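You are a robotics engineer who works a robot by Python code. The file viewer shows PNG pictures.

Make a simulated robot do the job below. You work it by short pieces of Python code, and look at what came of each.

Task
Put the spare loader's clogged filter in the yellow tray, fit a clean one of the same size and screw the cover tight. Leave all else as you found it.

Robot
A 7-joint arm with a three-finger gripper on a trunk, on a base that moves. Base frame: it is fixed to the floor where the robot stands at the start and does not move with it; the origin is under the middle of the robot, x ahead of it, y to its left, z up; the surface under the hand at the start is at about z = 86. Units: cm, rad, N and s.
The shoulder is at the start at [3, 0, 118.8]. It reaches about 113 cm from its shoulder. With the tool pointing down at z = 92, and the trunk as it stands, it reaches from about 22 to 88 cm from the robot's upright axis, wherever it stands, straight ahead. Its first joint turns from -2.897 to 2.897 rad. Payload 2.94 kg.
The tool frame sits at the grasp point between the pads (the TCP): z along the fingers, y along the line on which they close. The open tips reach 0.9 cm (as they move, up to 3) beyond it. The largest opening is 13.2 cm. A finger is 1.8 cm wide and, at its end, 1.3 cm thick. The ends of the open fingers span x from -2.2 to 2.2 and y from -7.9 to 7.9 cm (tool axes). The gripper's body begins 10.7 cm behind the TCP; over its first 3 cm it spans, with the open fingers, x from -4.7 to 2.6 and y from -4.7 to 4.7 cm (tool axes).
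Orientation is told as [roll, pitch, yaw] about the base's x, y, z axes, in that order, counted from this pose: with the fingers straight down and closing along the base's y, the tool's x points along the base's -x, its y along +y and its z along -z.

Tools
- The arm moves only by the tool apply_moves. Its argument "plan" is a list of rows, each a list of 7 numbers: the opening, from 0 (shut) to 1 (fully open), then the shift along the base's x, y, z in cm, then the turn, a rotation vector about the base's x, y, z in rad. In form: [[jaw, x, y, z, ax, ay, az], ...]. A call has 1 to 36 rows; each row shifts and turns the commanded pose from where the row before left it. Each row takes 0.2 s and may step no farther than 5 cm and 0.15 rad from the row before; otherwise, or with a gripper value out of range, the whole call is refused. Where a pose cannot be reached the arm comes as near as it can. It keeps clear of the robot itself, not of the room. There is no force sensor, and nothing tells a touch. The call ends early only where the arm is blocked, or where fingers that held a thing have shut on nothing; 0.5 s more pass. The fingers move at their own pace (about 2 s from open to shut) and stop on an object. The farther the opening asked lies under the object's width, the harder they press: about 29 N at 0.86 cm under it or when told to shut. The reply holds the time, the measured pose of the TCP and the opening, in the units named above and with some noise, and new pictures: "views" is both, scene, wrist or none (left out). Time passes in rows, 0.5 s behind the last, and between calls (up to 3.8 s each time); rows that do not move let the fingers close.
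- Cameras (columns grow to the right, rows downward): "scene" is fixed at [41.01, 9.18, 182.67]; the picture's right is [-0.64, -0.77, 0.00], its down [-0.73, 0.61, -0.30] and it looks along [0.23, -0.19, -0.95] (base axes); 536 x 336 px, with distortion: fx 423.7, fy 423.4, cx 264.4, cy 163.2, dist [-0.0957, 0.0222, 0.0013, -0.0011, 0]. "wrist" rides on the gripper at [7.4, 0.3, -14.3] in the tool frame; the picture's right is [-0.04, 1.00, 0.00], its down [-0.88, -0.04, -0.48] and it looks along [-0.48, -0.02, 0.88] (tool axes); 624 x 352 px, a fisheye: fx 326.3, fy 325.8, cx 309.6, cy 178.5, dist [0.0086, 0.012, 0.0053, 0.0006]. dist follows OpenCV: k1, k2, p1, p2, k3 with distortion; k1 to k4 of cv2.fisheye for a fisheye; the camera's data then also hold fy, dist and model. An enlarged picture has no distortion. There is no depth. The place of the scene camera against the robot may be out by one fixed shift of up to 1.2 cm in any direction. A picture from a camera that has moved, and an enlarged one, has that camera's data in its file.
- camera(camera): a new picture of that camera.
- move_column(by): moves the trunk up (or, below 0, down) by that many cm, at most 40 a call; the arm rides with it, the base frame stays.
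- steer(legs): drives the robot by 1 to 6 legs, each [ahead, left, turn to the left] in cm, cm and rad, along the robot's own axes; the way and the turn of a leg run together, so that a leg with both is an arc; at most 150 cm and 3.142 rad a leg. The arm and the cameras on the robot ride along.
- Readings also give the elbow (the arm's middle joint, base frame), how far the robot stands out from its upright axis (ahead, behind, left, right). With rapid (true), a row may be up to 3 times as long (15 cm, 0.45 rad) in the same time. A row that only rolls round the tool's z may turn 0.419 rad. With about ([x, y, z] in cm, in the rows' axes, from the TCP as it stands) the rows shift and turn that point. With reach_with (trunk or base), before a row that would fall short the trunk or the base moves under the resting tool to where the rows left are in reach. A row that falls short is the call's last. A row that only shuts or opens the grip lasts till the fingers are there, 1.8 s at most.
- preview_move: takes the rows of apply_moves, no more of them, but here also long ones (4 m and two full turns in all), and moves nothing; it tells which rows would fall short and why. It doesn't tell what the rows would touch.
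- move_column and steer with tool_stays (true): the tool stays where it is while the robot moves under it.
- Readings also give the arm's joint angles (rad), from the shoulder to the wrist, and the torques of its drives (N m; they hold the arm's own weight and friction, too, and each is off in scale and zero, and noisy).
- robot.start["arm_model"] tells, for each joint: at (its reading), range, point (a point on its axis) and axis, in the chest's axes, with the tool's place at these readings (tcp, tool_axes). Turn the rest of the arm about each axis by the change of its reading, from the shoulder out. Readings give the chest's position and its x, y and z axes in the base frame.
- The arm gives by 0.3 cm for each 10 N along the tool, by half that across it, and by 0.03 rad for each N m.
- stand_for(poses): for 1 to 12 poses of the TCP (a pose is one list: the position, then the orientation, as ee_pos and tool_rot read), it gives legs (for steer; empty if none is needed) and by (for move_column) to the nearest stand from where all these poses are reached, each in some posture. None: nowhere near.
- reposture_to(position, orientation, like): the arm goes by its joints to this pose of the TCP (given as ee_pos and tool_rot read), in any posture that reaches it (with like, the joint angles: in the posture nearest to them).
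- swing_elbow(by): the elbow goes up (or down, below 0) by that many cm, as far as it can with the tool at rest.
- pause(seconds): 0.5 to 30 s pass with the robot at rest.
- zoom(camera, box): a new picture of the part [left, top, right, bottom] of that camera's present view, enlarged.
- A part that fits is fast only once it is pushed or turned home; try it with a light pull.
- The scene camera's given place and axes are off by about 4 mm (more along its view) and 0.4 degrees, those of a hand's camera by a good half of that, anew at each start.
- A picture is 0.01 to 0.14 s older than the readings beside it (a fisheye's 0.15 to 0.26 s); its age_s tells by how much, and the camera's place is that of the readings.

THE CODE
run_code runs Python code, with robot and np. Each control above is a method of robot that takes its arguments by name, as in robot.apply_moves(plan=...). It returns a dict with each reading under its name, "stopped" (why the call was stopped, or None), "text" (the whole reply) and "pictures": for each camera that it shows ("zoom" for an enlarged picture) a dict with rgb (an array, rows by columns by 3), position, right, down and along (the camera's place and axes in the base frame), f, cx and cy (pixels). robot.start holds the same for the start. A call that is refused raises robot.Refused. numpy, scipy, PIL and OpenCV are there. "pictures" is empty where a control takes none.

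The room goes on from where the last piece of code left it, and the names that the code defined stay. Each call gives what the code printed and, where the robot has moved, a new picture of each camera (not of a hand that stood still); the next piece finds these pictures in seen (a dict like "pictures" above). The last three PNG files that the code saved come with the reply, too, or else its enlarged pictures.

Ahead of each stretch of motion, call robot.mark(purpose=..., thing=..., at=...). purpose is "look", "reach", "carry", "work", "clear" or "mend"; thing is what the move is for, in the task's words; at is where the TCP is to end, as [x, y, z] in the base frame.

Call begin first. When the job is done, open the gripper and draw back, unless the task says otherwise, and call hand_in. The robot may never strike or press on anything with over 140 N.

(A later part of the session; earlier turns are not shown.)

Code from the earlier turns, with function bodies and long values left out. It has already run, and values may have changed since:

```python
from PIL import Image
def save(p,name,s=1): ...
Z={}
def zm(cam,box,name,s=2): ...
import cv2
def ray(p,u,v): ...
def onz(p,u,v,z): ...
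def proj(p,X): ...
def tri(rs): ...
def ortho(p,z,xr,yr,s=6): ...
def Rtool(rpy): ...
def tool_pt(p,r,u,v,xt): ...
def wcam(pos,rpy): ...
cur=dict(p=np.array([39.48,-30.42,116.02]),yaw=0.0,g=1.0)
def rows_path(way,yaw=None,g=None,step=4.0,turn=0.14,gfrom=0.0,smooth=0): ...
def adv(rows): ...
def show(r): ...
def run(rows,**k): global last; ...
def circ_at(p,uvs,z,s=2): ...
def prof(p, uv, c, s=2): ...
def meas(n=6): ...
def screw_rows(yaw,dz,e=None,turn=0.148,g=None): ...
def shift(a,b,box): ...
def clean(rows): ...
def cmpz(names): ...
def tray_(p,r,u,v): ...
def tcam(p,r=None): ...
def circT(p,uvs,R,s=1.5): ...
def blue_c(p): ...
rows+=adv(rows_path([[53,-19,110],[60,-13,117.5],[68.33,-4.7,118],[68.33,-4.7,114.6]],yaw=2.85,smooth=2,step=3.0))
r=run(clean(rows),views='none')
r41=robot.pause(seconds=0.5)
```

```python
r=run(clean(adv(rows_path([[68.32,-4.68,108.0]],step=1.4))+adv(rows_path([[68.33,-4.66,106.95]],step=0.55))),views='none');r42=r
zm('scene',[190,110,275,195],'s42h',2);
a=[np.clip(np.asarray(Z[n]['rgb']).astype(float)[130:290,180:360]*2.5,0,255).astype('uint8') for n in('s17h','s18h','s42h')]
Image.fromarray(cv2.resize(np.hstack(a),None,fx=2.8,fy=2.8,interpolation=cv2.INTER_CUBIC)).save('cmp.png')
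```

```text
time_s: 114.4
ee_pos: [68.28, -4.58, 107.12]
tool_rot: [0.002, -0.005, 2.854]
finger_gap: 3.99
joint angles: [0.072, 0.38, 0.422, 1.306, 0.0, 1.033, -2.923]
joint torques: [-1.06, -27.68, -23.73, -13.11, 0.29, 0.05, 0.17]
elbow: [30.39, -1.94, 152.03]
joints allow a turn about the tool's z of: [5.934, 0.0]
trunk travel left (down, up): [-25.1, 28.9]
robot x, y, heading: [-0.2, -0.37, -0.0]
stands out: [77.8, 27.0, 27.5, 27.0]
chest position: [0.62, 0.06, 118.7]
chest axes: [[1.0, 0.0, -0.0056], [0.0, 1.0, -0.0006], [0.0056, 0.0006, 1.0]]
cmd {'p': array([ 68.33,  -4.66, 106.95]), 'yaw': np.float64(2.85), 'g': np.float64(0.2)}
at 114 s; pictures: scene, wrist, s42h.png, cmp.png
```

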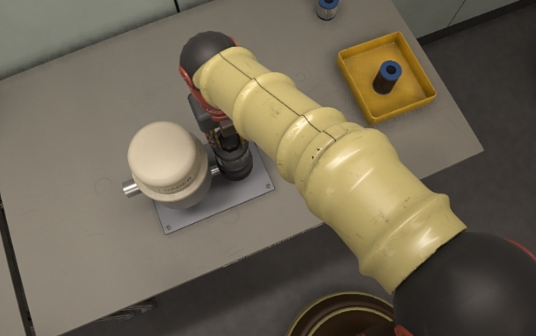

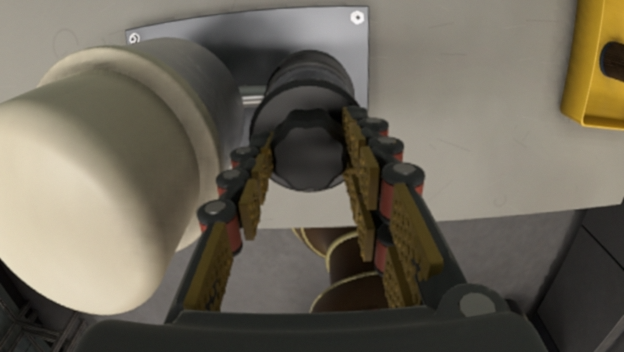

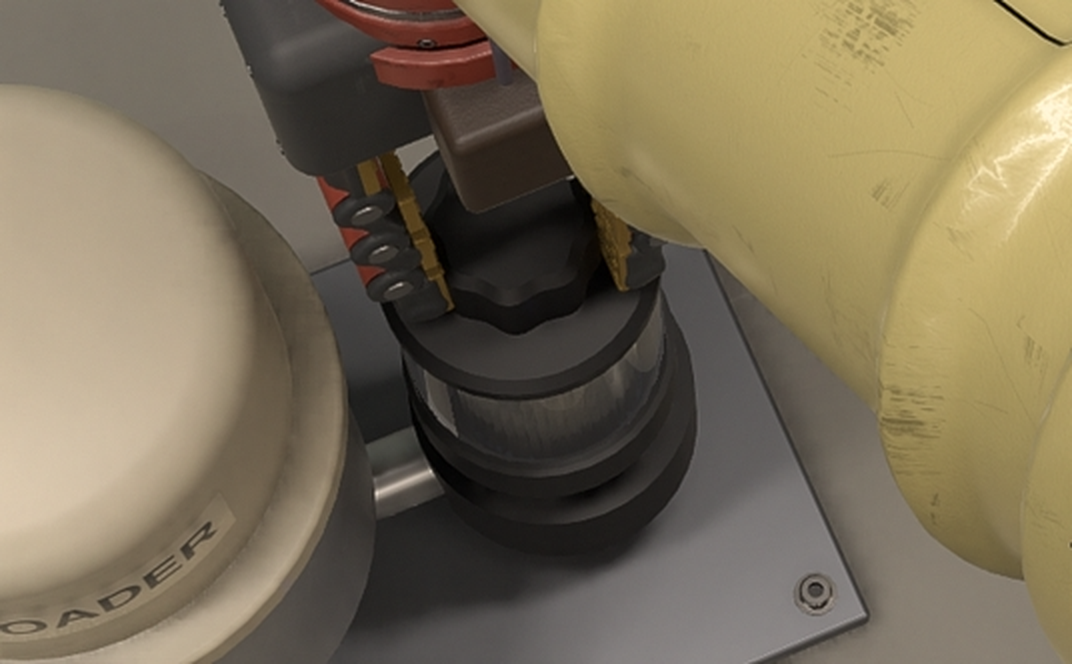

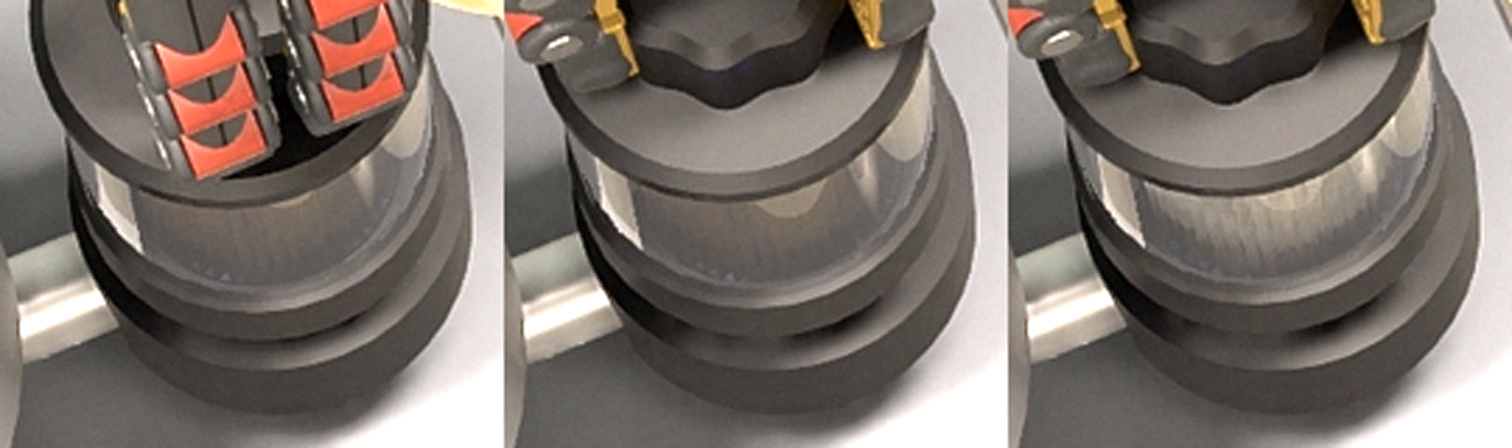

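```python
robot.mark(purpose='work',thing='the cover',at=[68.25,-4.66,106.4])
r=run(clean(adv(rows_path([[68.27,-4.66,106.15]],step=0.28))),views='none');r43=r
zm('scene',[190,110,275,195],'s43h',2);
cmpz(['s16h','s17h','s18h','s42h','s43h'])
```

```text
time_s: 115.2
ee_pos: [68.19, -4.67, 106.88]
tool_rot: [0.002, -0.005, 2.854]
finger_gap: 3.99
joint angles: [0.072, 0.382, 0.428, 1.309, 0.0, 1.021, -2.925]
joint torques: [-1.07, -23.51, -20.78, -11.15, 0.35, 0.43, 0.17]
elbow: [30.08, -2.21, 151.89]
joints allow a turn about the tool's z of: [5.934, 0.0]
trunk travel left (down, up): [-25.1, 28.9]
robot x, y, heading: [-0.2, -0.37, -0.0]
stands out: [77.7, 27.0, 27.5, 27.0]
chest position: [0.57, 0.03, 118.71]
chest axes: [[1.0, -0.0001, -0.0052], [0.0001, 1.0, -0.0003], [0.0052, 0.0003, 1.0]]
cmd {'p': array([ 68.27,  -4.66, 106.15]), 'yaw': np.float64(2.85), 'g': np.float64(0.2)}
at 115 s; pictures: scene, wrist, s43h.png, cmp.png
```

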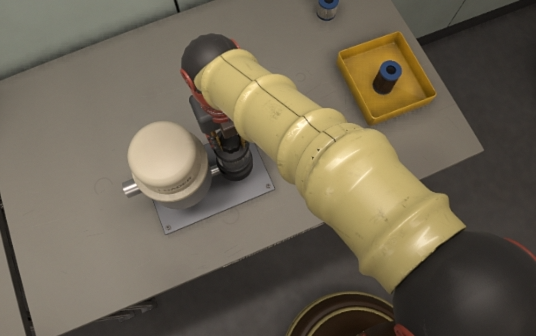

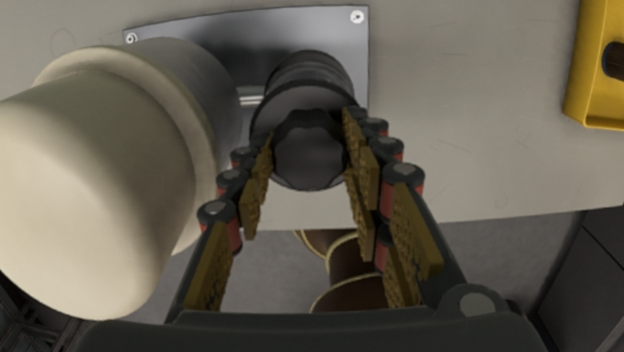

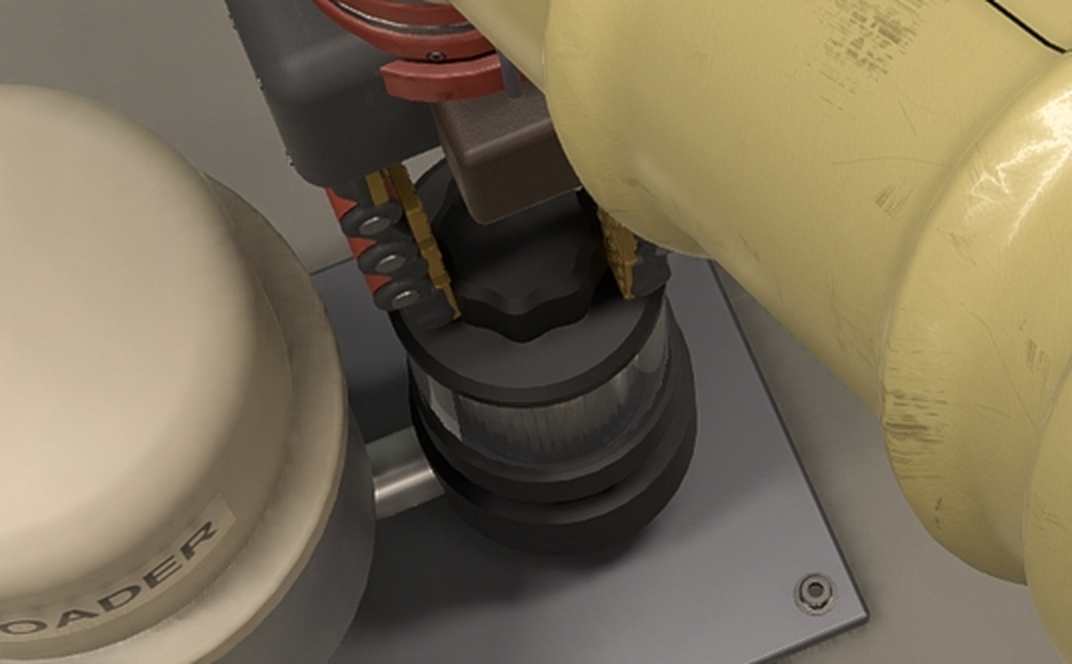

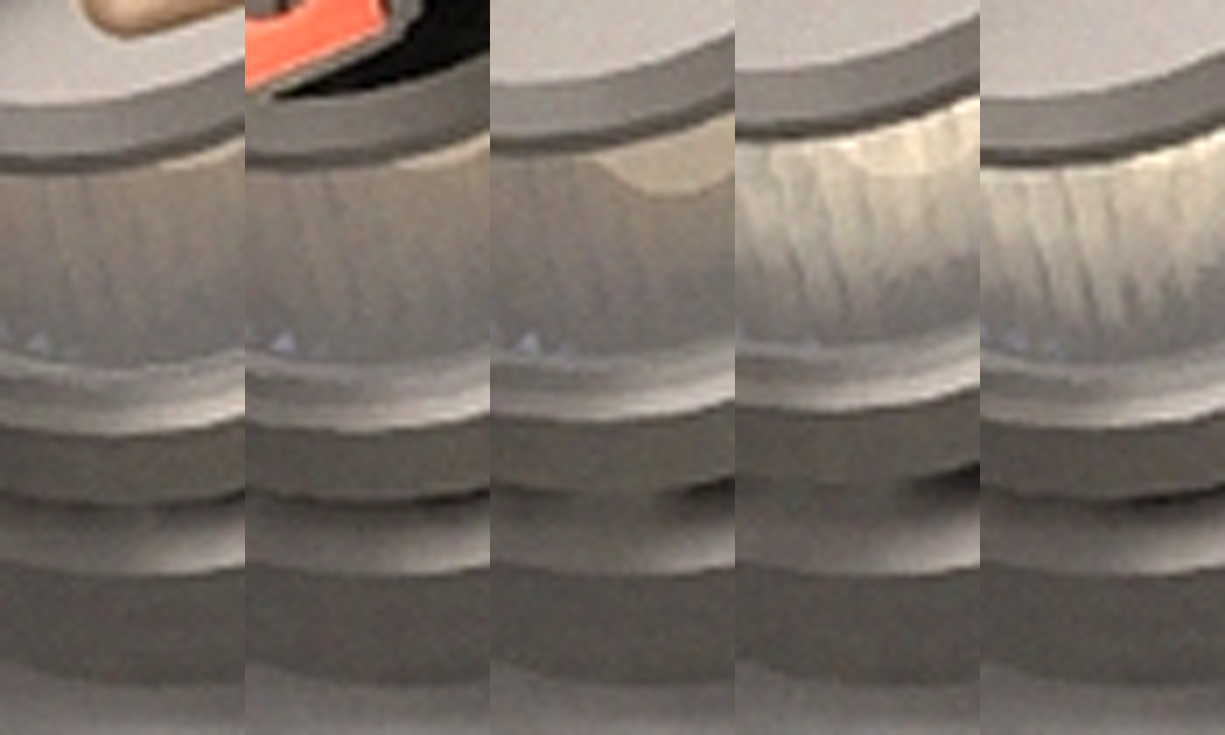

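```python
Cc=np.array([68.30,-4.66]);ecc=0.04
r=run(clean(adv(screw_rows(2.85-1.5*np.pi,-0.2))),views='none');r44=r
zm('scene',[190,110,275,195],'s44h',2);
cmpz(['s3h','s10h','s14h','s43h','s44h'])
```

```text
time_s: 122.1
ee_pos: [68.17, -4.44, 106.35]
tool_rot: [0.002, -0.003, -1.857]
finger_gap: 3.99
joint angles: [0.072, 0.382, 0.429, 1.312, -0.003, 1.011, 1.787]
joint torques: [-1.53, -23.85, -20.65, -11.51, 0.5, -0.3, 0.22]
elbow: [30.45, -2.0, 151.98]
joints allow a turn about the tool's z of: [1.222, -4.712]
trunk travel left (down, up): [-25.1, 28.9]
robot x, y, heading: [-0.2, -0.37, -0.0]
stands out: [73.4, 27.0, 27.5, 27.0]
chest position: [0.59, 0.07, 118.69]
chest axes: [[1.0, 0.0, -0.0046], [0.0, 1.0, -0.0004], [0.0046, 0.0004, 1.0]]
cmd {'p': array([ 68.289,  -4.698, 105.95 ]), 'yaw': np.float64(-1.8623889803846896), 'g': np.float64(0.2)}
at 122 s; pictures: scene, wrist, s44h.png, cmp.png
```

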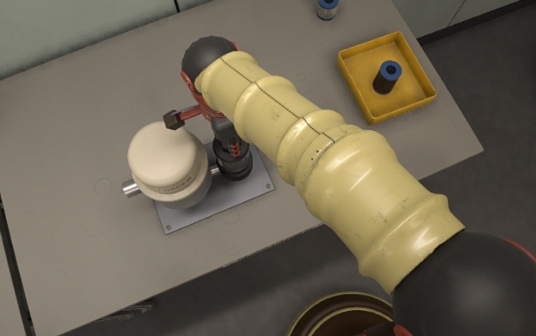

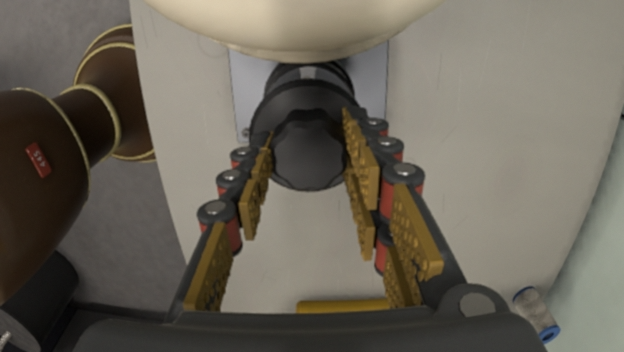

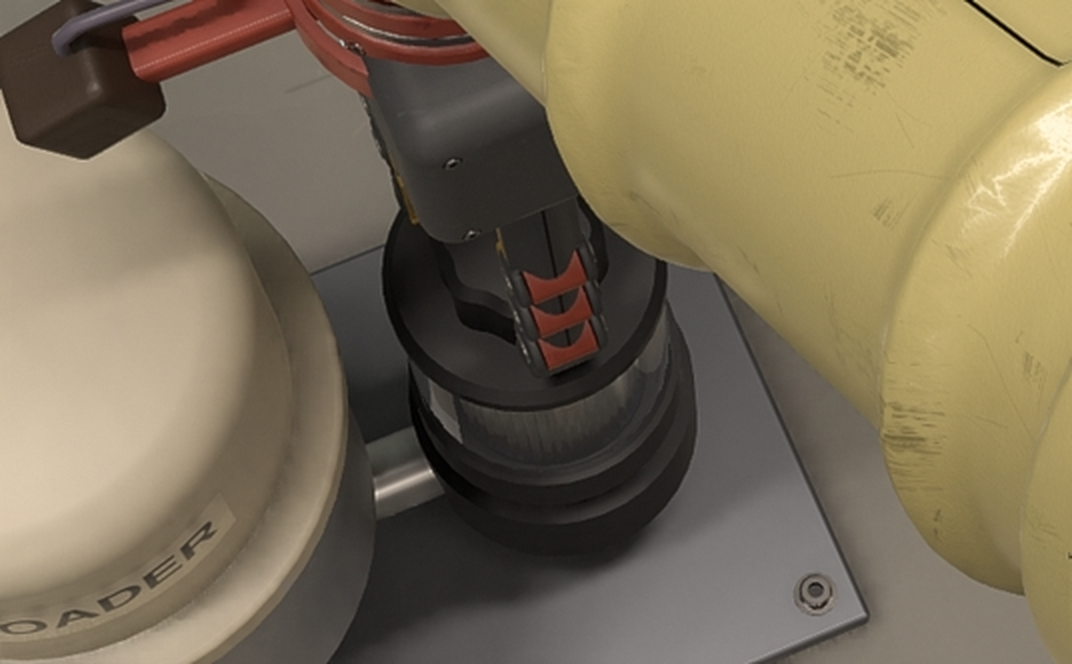

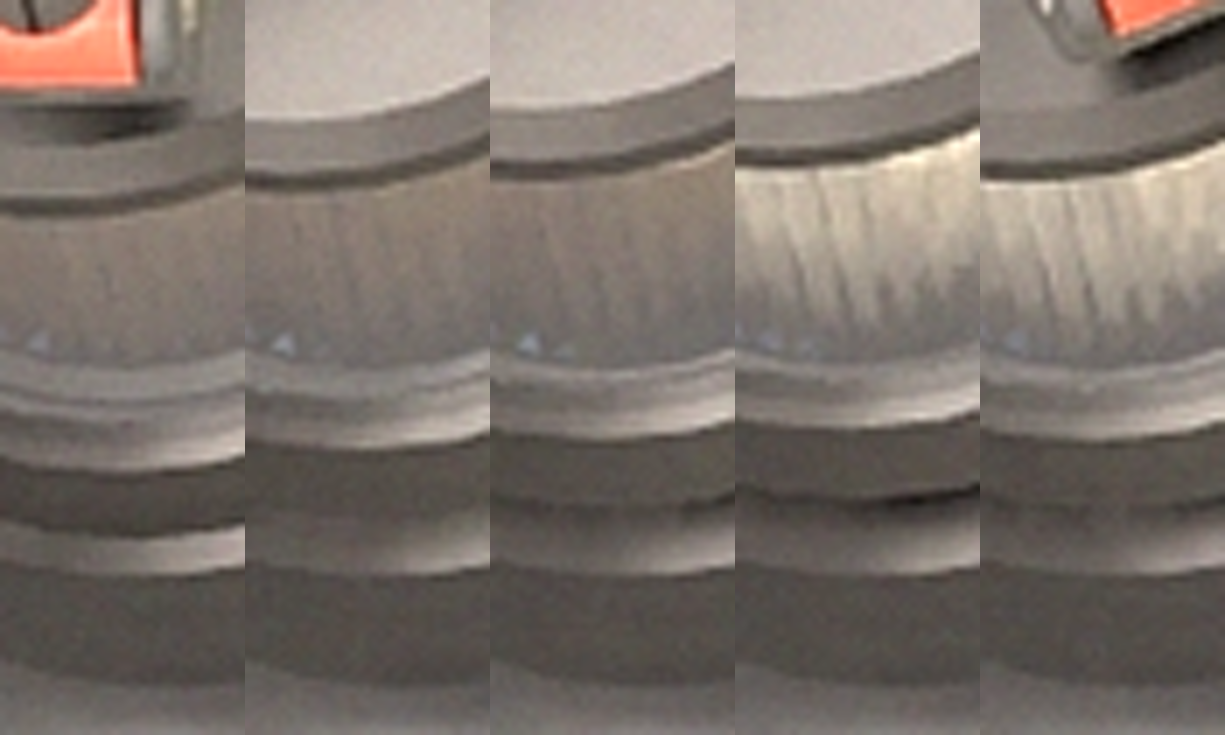

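```python
def regrip_cw(z):
    robot.mark(purpose='reach',thing='the cover',at=[68.25,-4.66,z+0.2])
    rows=adv([[0.40,0,0,0,0,0,0]])
    rows+=adv(rows_path([[68.30,-4.76,z+2.7]],step=1.5))
    rows+=adv(rows_path([cur['p']],yaw=2.85,turn=0.4))
    rows+=adv(rows_path([[68.30,-4.73,z]],step=1.4))
    rows+=adv([[0.2,0,0,0,0,0,0]])
    r=robot.apply_moves(plan=clean(rows),views='none');show(r)
    assert r['stopped'] is None and 3.8<r['finger_gap']<4.15
    return r
Cc=np.array([68.31,-4.68]);ecc=0.0
for i,z in enumerate((106.15,105.85)):
    regrip_cw(z)
    robot.mark(purpose='work',thing='the cover',at=[68.25,-4.66,z-0.1])
    r=robot.apply_moves(plan=clean(adv(screw_rows(2.85-1.5*np.pi,-0.3))),views='none');show(r)
    zm('scene',[190,110,275,195],'s4%dh'%(5+i),2)
    assert r['stopped'] is None
zm('wrist',[220,40,400,220],'w46h',1.5);
cmpz(['s3h','s6h','s10h','s45h','s46h'])
```

```text
{'stopped': None, 'time_s': 127.4, 'ee_pos': [68.27, -4.59, 106.4], 'tool_rot': [0.001, -0.004, 2.85], 'finger_gap': 3.99, 'joint angles': [0.073, 0.384, 0.429, 1.314, 0.0, 1.012, -2.923], 'joint torques': [-0.42, -27.55, -23.7, -13.06, 0.09, 0.13, 0.13]} | cmd {'p': array([ 68.3 ,  -4.73, 106.15]), 'yaw': np.float64(2.85), 'g': np.float64(0.2)}
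{'stopped': None, 'time_s': 134.2, 'ee_pos': [68.11, -4.54, 105.98], 'tool_rot': [0.002, -0.002, -1.869], 'finger_gap': 3.99, 'joint angles': [0.072, 0.386, 0.433, 1.316, -0.002, 1.002, 1.799], 'joint torques': [-0.63, -27.58, -25.01, -14.73, 0.21, -0.68, 0.23]} | cmd {'p': array([ 68.31,  -4.68, 105.85]), 'yaw': np.float64(-1.8623889803846896), 'g': np.float64(0.2)}
{'stopped': None, 'time_s': 139.8, 'ee_pos': [68.35, -4.79, 106.03], 'tool_rot': [0.002, -0.003, 2.848], 'finger_gap': 3.99, 'joint angles': [0.073, 0.391, 0.428, 1.311, 0.0, 1.012, -2.922], 'joint torques': [0.02, -26.49, -23.11, -12.76, -0.07, 0.13, 0.11]} | cmd {'p': array([ 68.3 ,  -4.73, 105.85]), 'yaw': np.float64(2.85), 'g': np.float64(0.2)}
{'stopped': None, 'time_s': 146.6, 'ee_pos': [68.22, -4.48, 105.77], 'tool_rot': [0.003, -0.004, -1.862], 'finger_gap': 3.99, 'joint angles': [0.072, 0.387, 0.433, 1.316, 0.0, 0.998, 1.791], 'joint torques': [1.2, -25.97, -22.39, -12.6, -0.19, -0.16, 0.22]} | cmd {'p': array([ 68.31,  -4.68, 105.55]), 'yaw': np.float64(-1.8623889803846896), 'g': np.float64(0.2)}
at 147 s; pictures: scene, wrist, s46h.png, w46h.png, cmp.png
```

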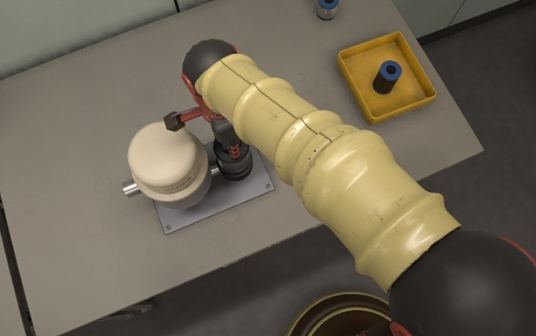

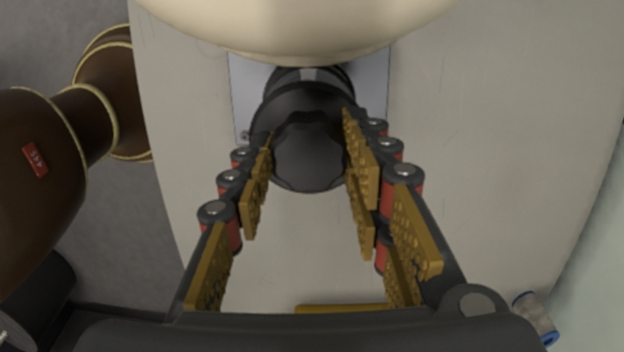

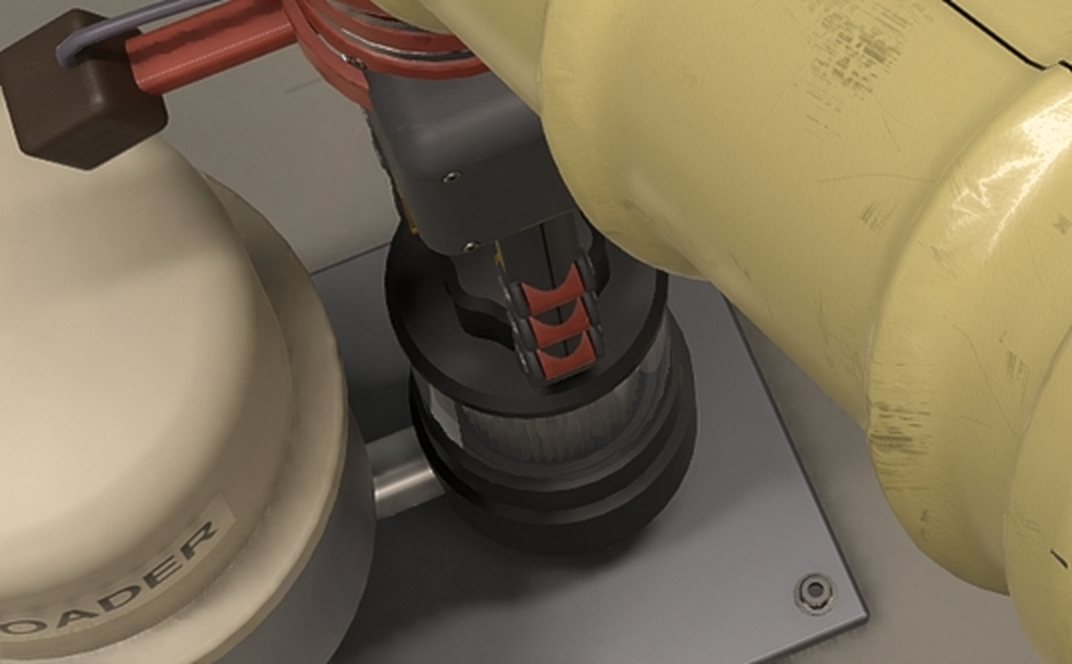

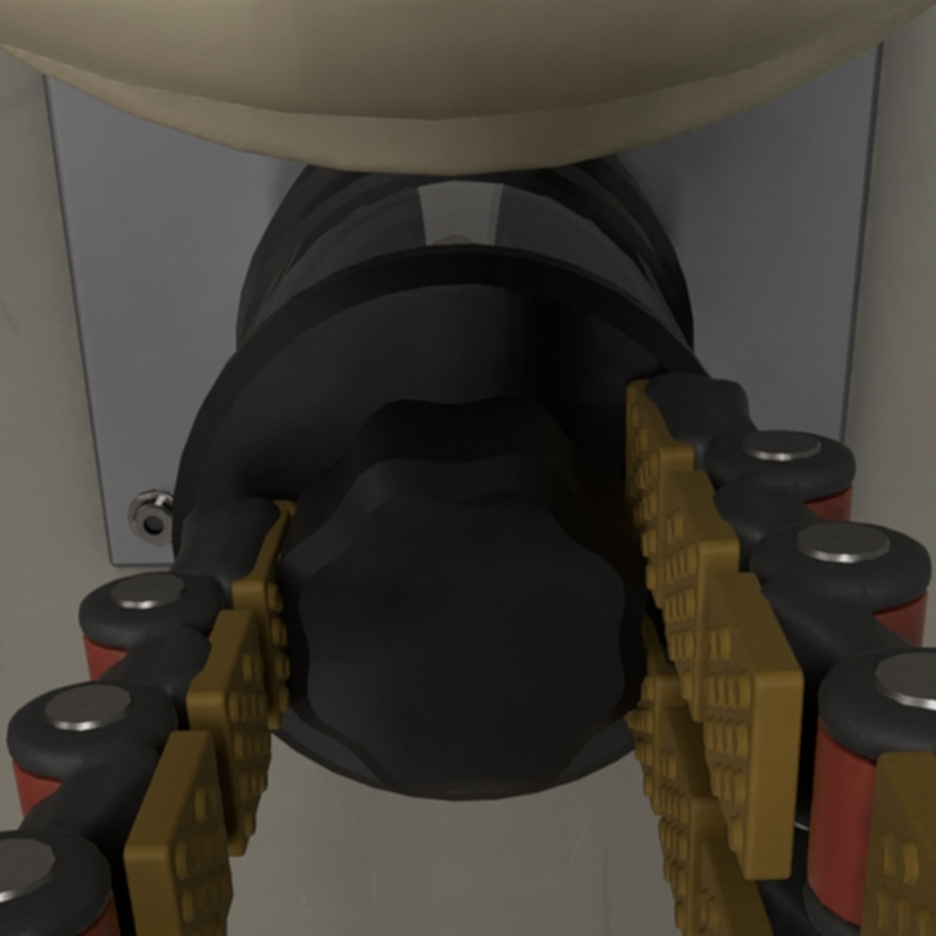

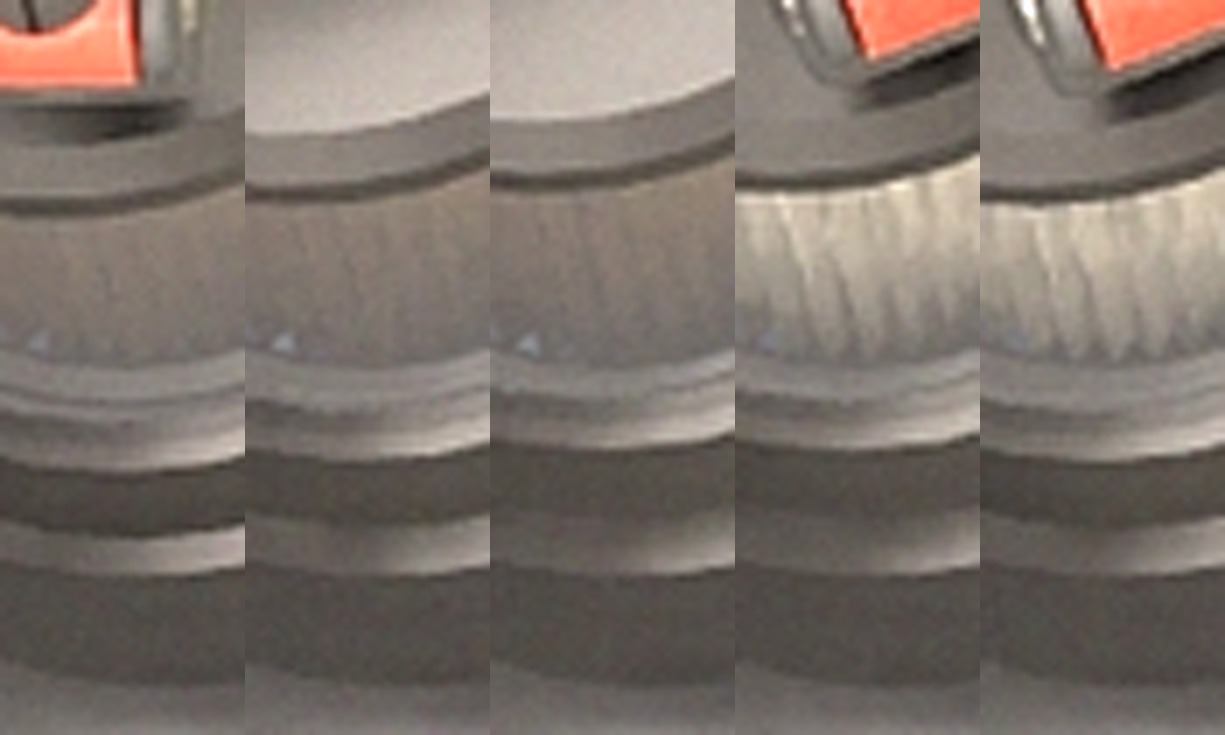

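```python
regrip_cw(105.55)
robot.mark(purpose='work',thing='the cover',at=[68.25,-4.66,105.45])
r=robot.apply_moves(plan=clean(adv(screw_rows(-1.55,-0.29))),views='none');show(r)
while r['stopped'] is None and abs(r['joint torques'][6]-0.15)<0.3 and abs(r['finger_gap']-3.99)<0.08 and cur['yaw']>-2.25:
    r=robot.apply_moves(plan=clean(adv(screw_rows(cur['yaw']-0.18,-0.005,turn=0.07))),views='none');show(r)
zm('scene',[190,110,275,195],'s47h',2)
zm('wrist',[220,40,400,220],'w47h',1.5);
cmpz(['s46h','s4h','s3h','s47h'])
```

```text
{'stopped': None, 'time_s': 151.7, 'ee_pos': [68.26, -4.56, 105.67], 'tool_rot': [-0.003, -0.003, 2.846], 'finger_gap': 3.99, 'joint angles': [0.075, 0.389, 0.433, 1.316, 0.007, 1.002, -2.927], 'joint torques': [0.21, -26.82, -22.86, -12.42, -0.16, 0.4, 0.16]} | cmd {'p': array([ 68.3 ,  -4.73, 105.55]), 'yaw': np.float64(2.85), 'g': np.float64(0.2)}
{'stopped': None, 'time_s': 158.1, 'ee_pos': [68.08, -4.68, 105.35], 'tool_rot': [-0.004, -0.002, -1.542], 'finger_gap': 3.99, 'joint angles': [0.072, 0.391, 0.436, 1.316, -0.002, 0.997, 1.473], 'joint torques': [-1.44, -27.47, -24.08, -13.32, 0.67, 0.17, 0.27]} | cmd {'p': array([ 68.31,  -4.68, 105.26]), 'yaw': np.float64(-1.5500000000000003), 'g': np.float64(0.2)}
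{'stopped': None, 'time_s': 158.9, 'ee_pos': [68.08, -4.68, 105.34], 'tool_rot': [-0.003, -0.001, -1.72], 'finger_gap': 3.99, 'joint angles': [0.072, 0.389, 0.436, 1.318, 0.0, 0.995, 1.649], 'joint torques': [-0.25, -27.46, -23.06, -12.05, 0.34, 0.63, 0.47]} | cmd {'p': array([ 68.31 ,  -4.68 , 105.255]), 'yaw': np.float64(-1.7300000000000002), 'g': np.float64(0.2)}
at 159 s; pictures: scene, wrist, s47h.png, w47h.png, cmp.png
```

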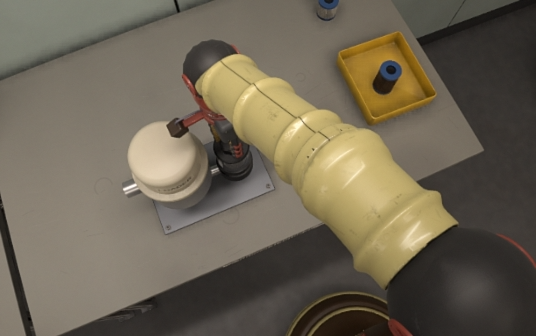

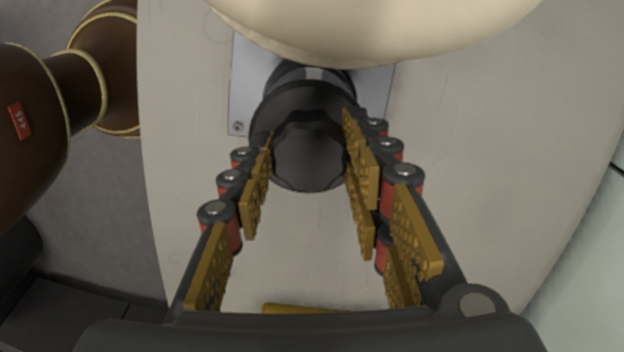

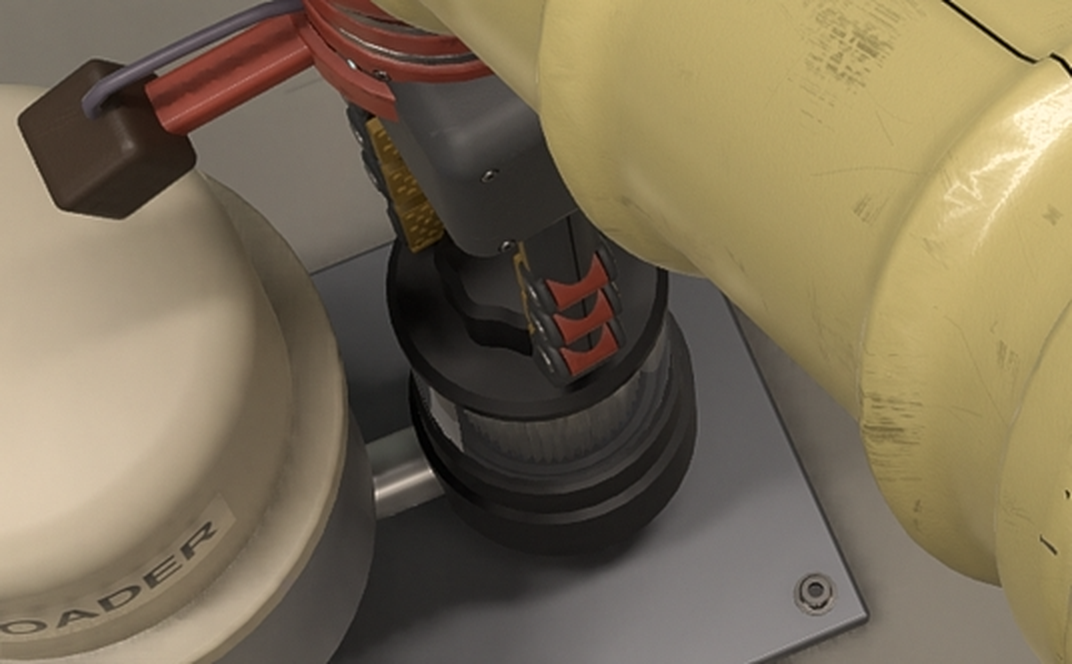

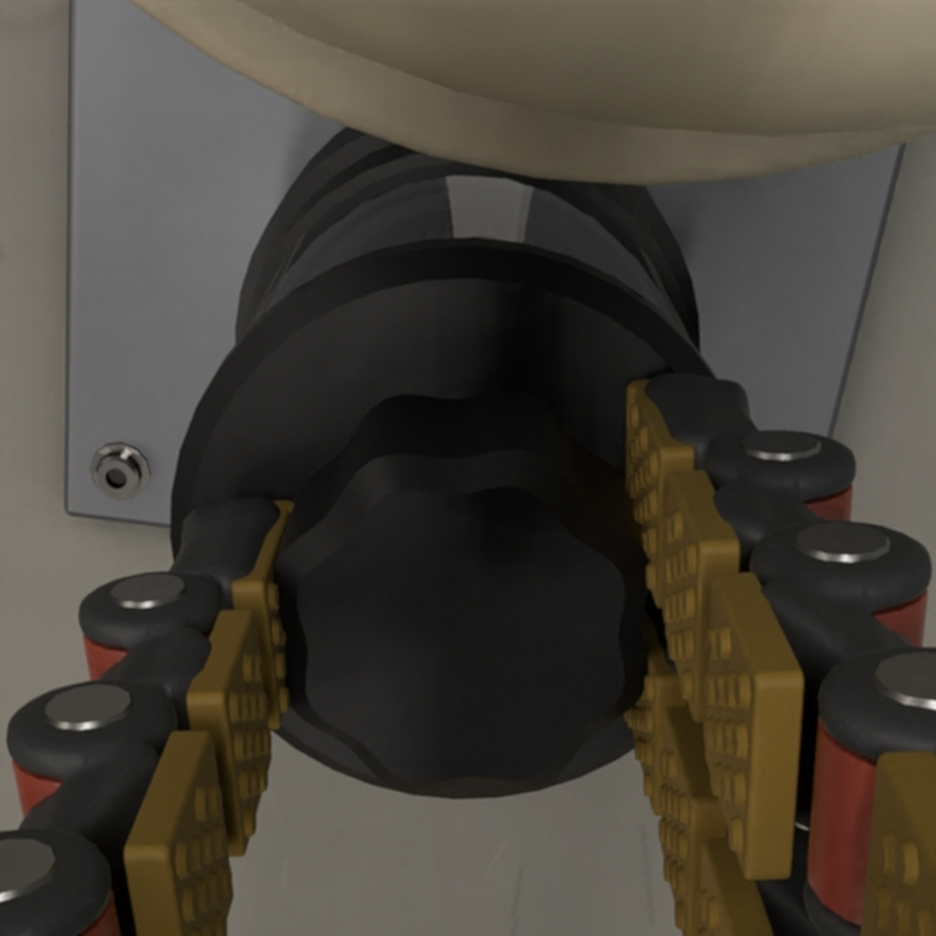

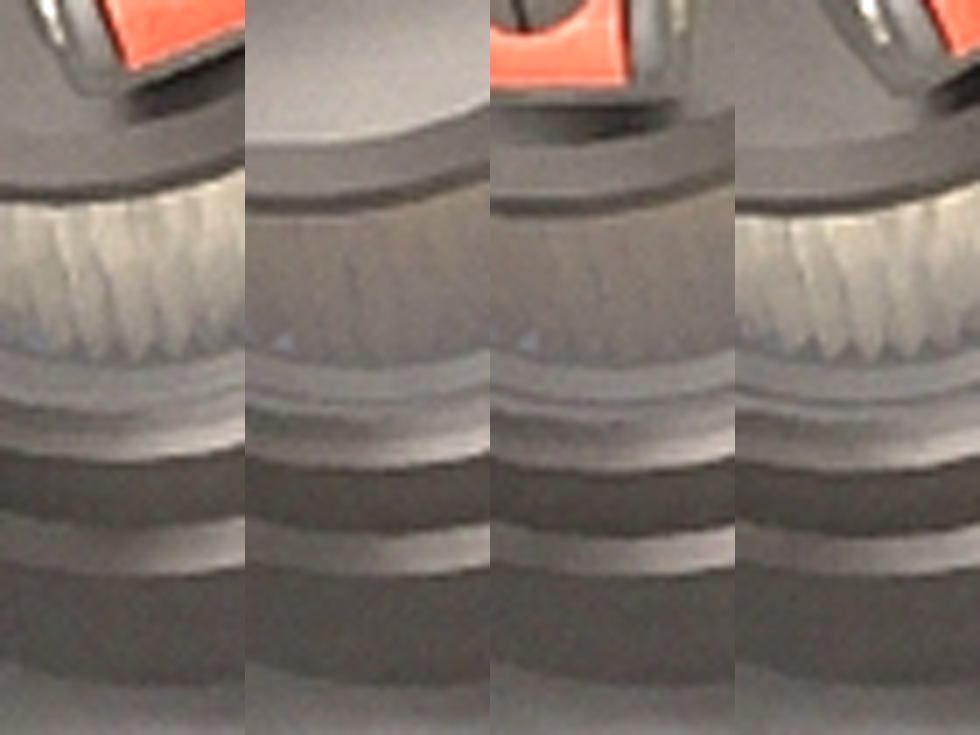

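```python
for _ in range(7):
    r=robot.apply_moves(plan=clean(adv(screw_rows(cur['yaw']-0.09,-0.003,turn=0.035))),views='none');show(r)
    if r['stopped'] or r['joint torques'][6]-0.15>1.0 or abs(r['finger_gap']-3.99)>0.06 or r['tool_rot'][2]-cur['yaw']>0.04: break
zm('scene',[190,110,275,195],'s48h',2)
zm('wrist',[220,40,400,220],'w48h',1.5);
```

```text
{'stopped': None, 'time_s': 159.8, 'ee_pos': [68.08, -4.69, 105.33], 'tool_rot': [-0.006, -0.003, -1.808], 'finger_gap': 3.99, 'joint angles': [0.072, 0.389, 0.436, 1.318, 0.0, 0.997, 1.737], 'joint torques': [-0.98, -26.9, -23.53, -12.88, 0.66, 0.48, 0.47]} | cmd {'p': array([ 68.31 ,  -4.68 , 105.252]), 'yaw': np.float64(-1.8200000000000003), 'g': np.float64(0.2)}
{'stopped': None, 'time_s': 160.6, 'ee_pos': [68.09, -4.67, 105.33], 'tool_rot': [-0.004, -0.003, -1.881], 'finger_gap': 3.99, 'joint angles': [0.072, 0.393, 0.436, 1.314, -0.002, 0.998, 1.81], 'joint torques': [-0.75, -27.1, -23.86, -13.27, 0.91, 0.14, 1.04]} | cmd {'p': array([ 68.31 ,  -4.68 , 105.249]), 'yaw': np.float64(-1.9100000000000004), 'g': np.float64(0.2)}
{'stopped': None, 'time_s': 161.5, 'ee_pos': [68.22, -4.6, 105.39], 'tool_rot': [-0.001, 0.001, -1.966], 'finger_gap': 4.08, 'joint angles': [0.073, 0.389, 0.436, 1.318, 0.003, 0.993, 1.892], 'joint torques': [-0.16, -26.94, -24.08, -13.21, 0.85, 0.39, 1.25]} | cmd {'p': array([ 68.31 ,  -4.68 , 105.246]), 'yaw': np.float64(-2.0000000000000004), 'g': np.float64(0.2)}
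at 161 s; pictures: scene, wrist, s48h.png, w48h.png
```

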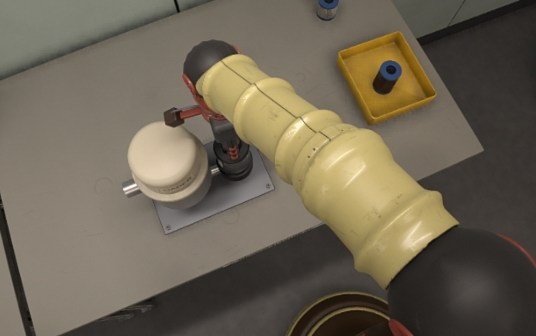

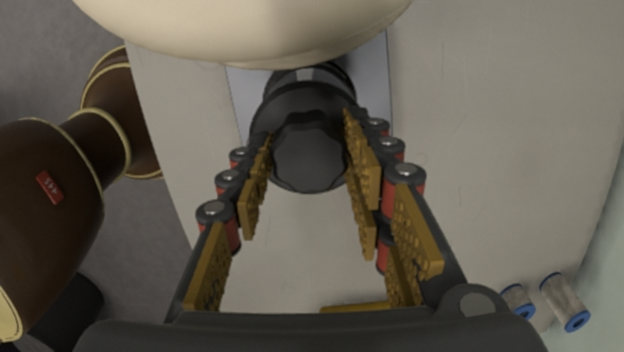

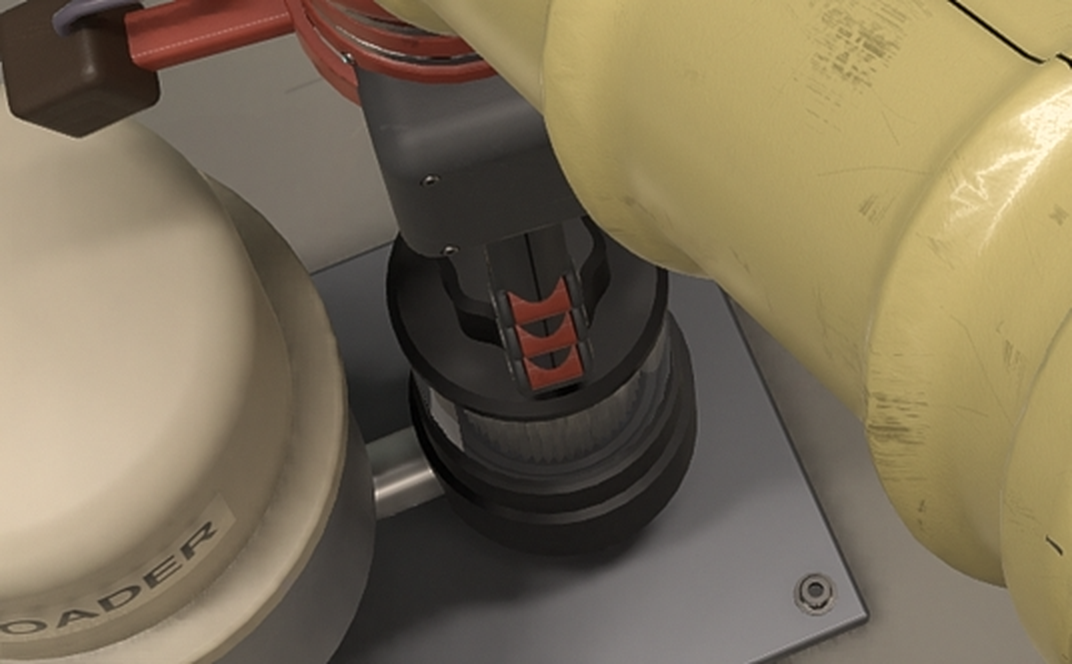

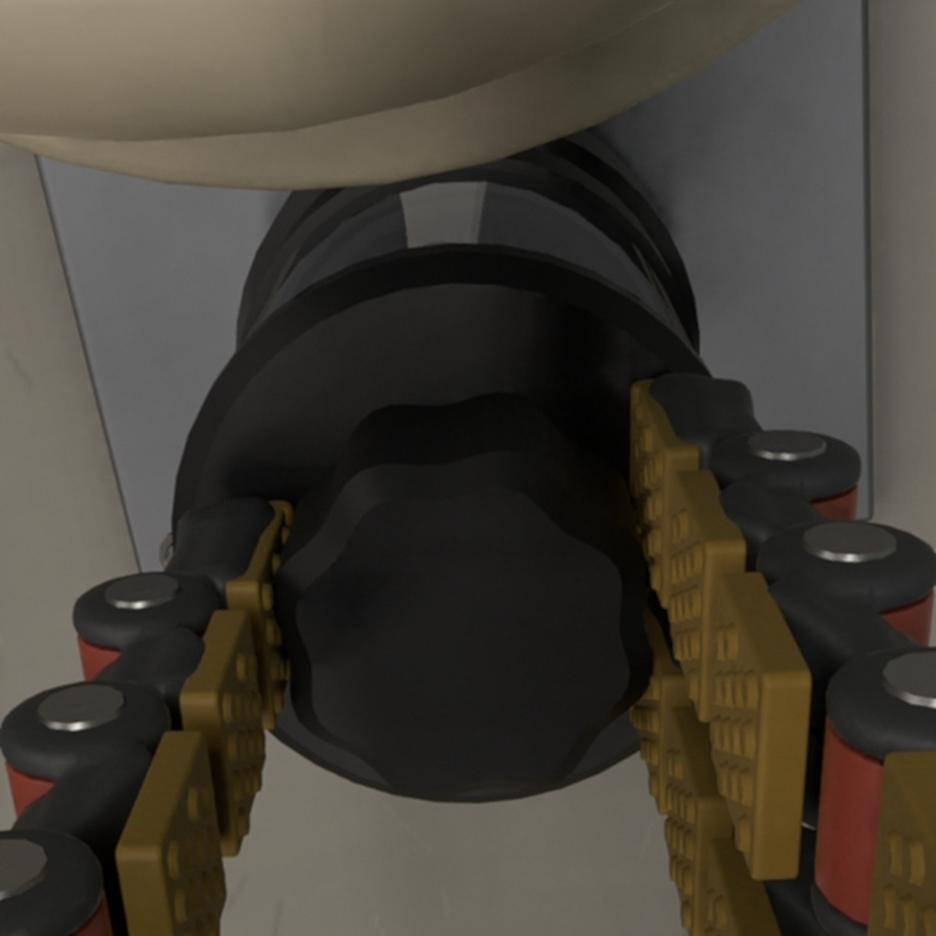

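```python
robot.mark(purpose='clear',thing='the cover',at=[54,-20,119])
rows=adv([[0.52,0,0,0,0,0,0]])
rows+=adv(rows_path([[68.3,-4.7,108.5]],step=1.7))
rows+=adv(rows_path([[68,-5,113],[62,-12,117.5],[54,-20,119]],smooth=2,step=3.5,g=1.0,gfrom=0.4))
r=run(clean(rows),views='none')
zm('scene',[195,120,275,190],'f_h',2);
zm('scene',[0,0,536,336],'f_all',2);
a=[np.clip(np.asarray(Z[n]['rgb']).astype(float)[30:300,150:370]*2.2,0,255).astype('uint8') for n in('zh','f_h')]
Image.fromarray(cv2.resize(np.hstack(a),None,fx=3,fy=3,interpolation=cv2.INTER_CUBIC)).save('cmp.png')
```

```text
time_s: 165.5
ee_pos: [53.79, -19.99, 119.23]
tool_rot: [0.001, -0.001, -2.003]
finger_gap: 13.2
joint angles: [0.377, 0.052, 0.401, 1.539, 0.0, 1.145, 1.625]
joint torques: [-1.29, -18.25, -20.49, -13.66, 0.26, -0.05, 0.19]
elbow: [16.69, -5.61, 159.33]
joints allow a turn about the tool's z of: [1.396, -4.538]
trunk travel left (down, up): [-25.1, 28.9]
robot x, y, heading: [-0.2, -0.37, -0.0]
stands out: [62.6, 27.0, 27.3, 27.0]
chest position: [0.52, -0.04, 118.67]
chest axes: [[1.0, 0.0, -0.0038], [0.0, 1.0, 0.0004], [0.0038, -0.0004, 1.0]]
cmd {'p': array([ 54., -20., 119.]), 'yaw': np.float64(-2.0000000000000004), 'g': np.float64(1.0)}
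at 166 s; pictures: scene, wrist, f_h.png, f_all.png, cmp.png
```

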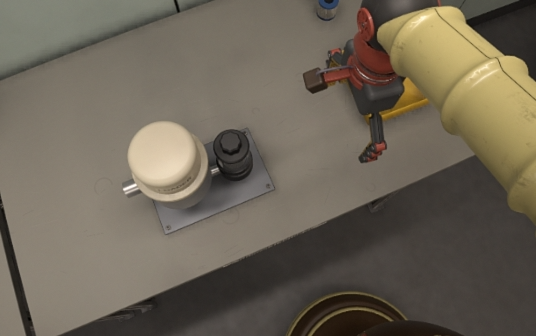

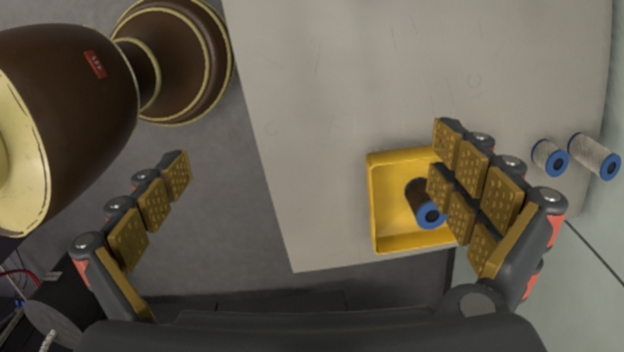

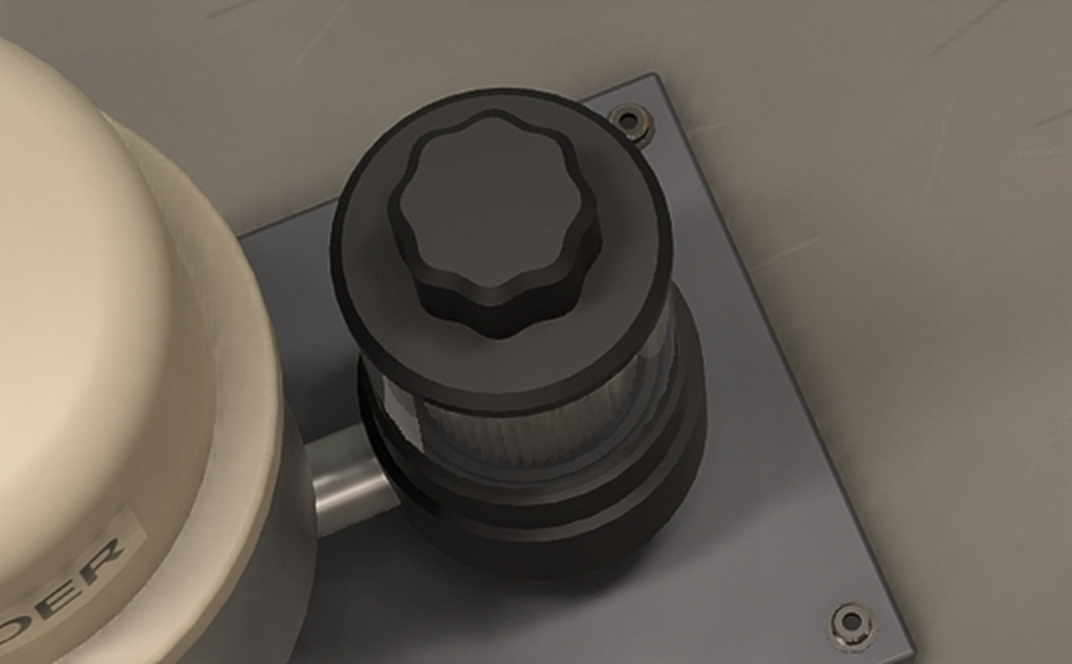

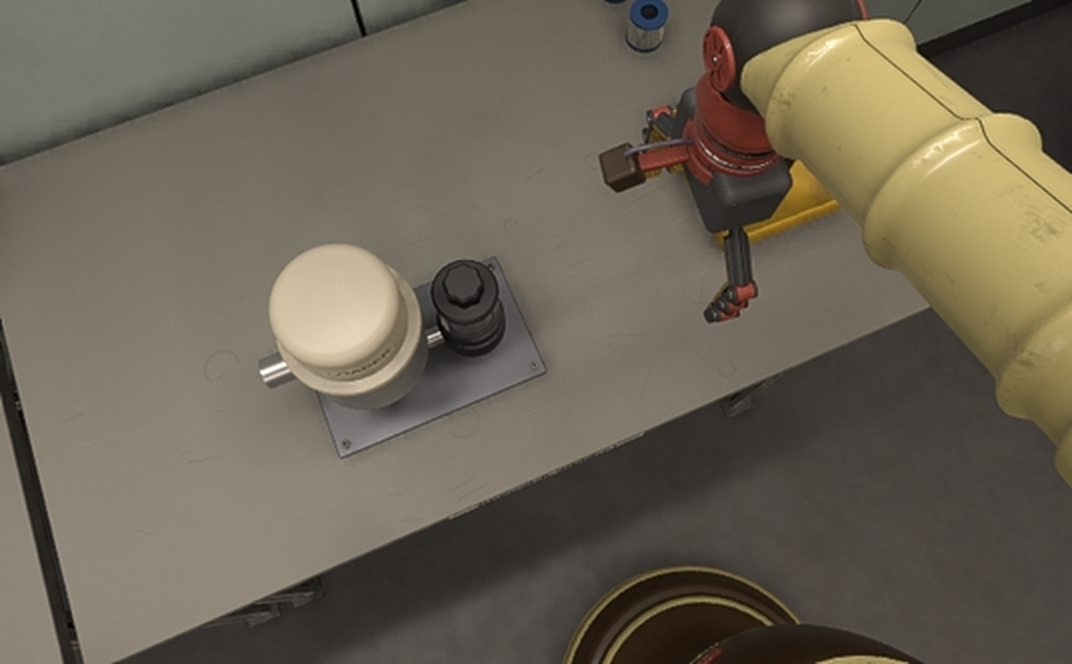

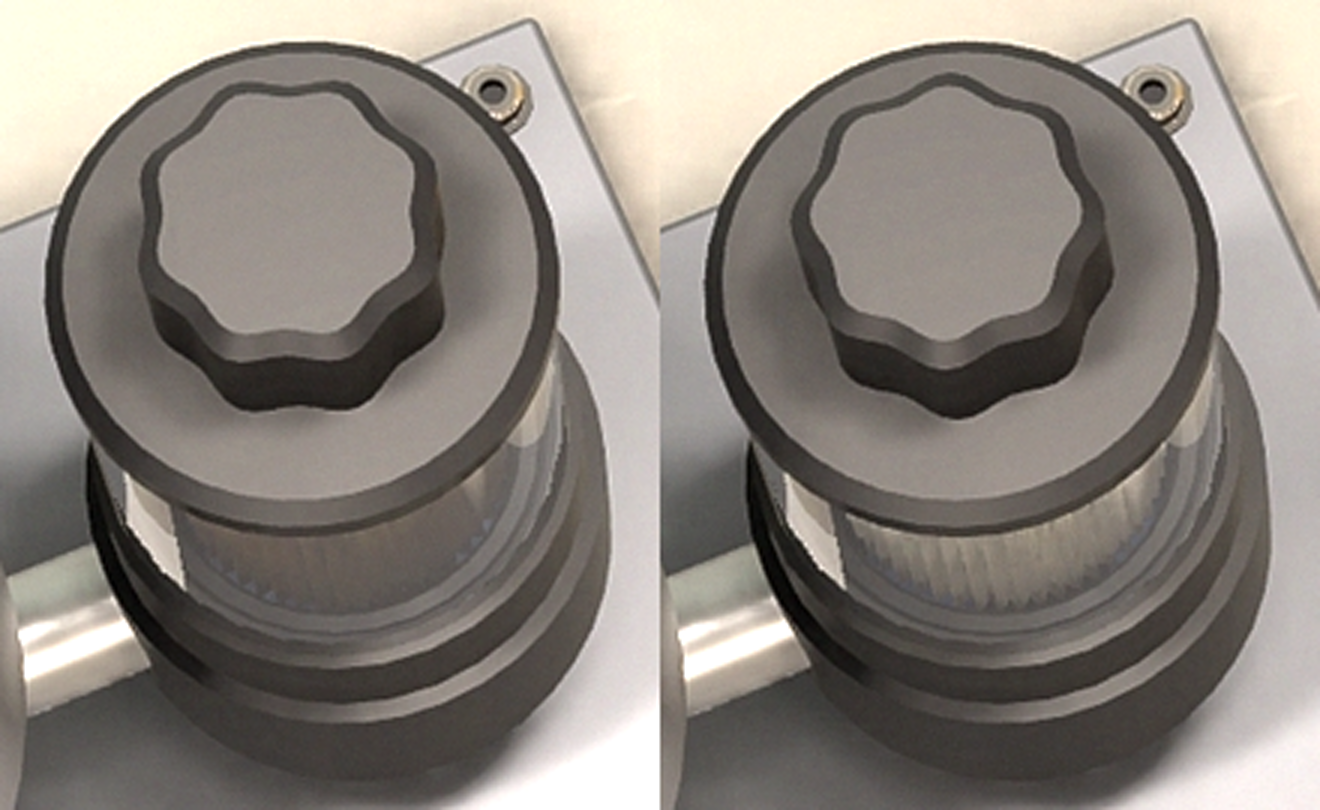

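Request:
hand_in()

```text
Handed in.
```

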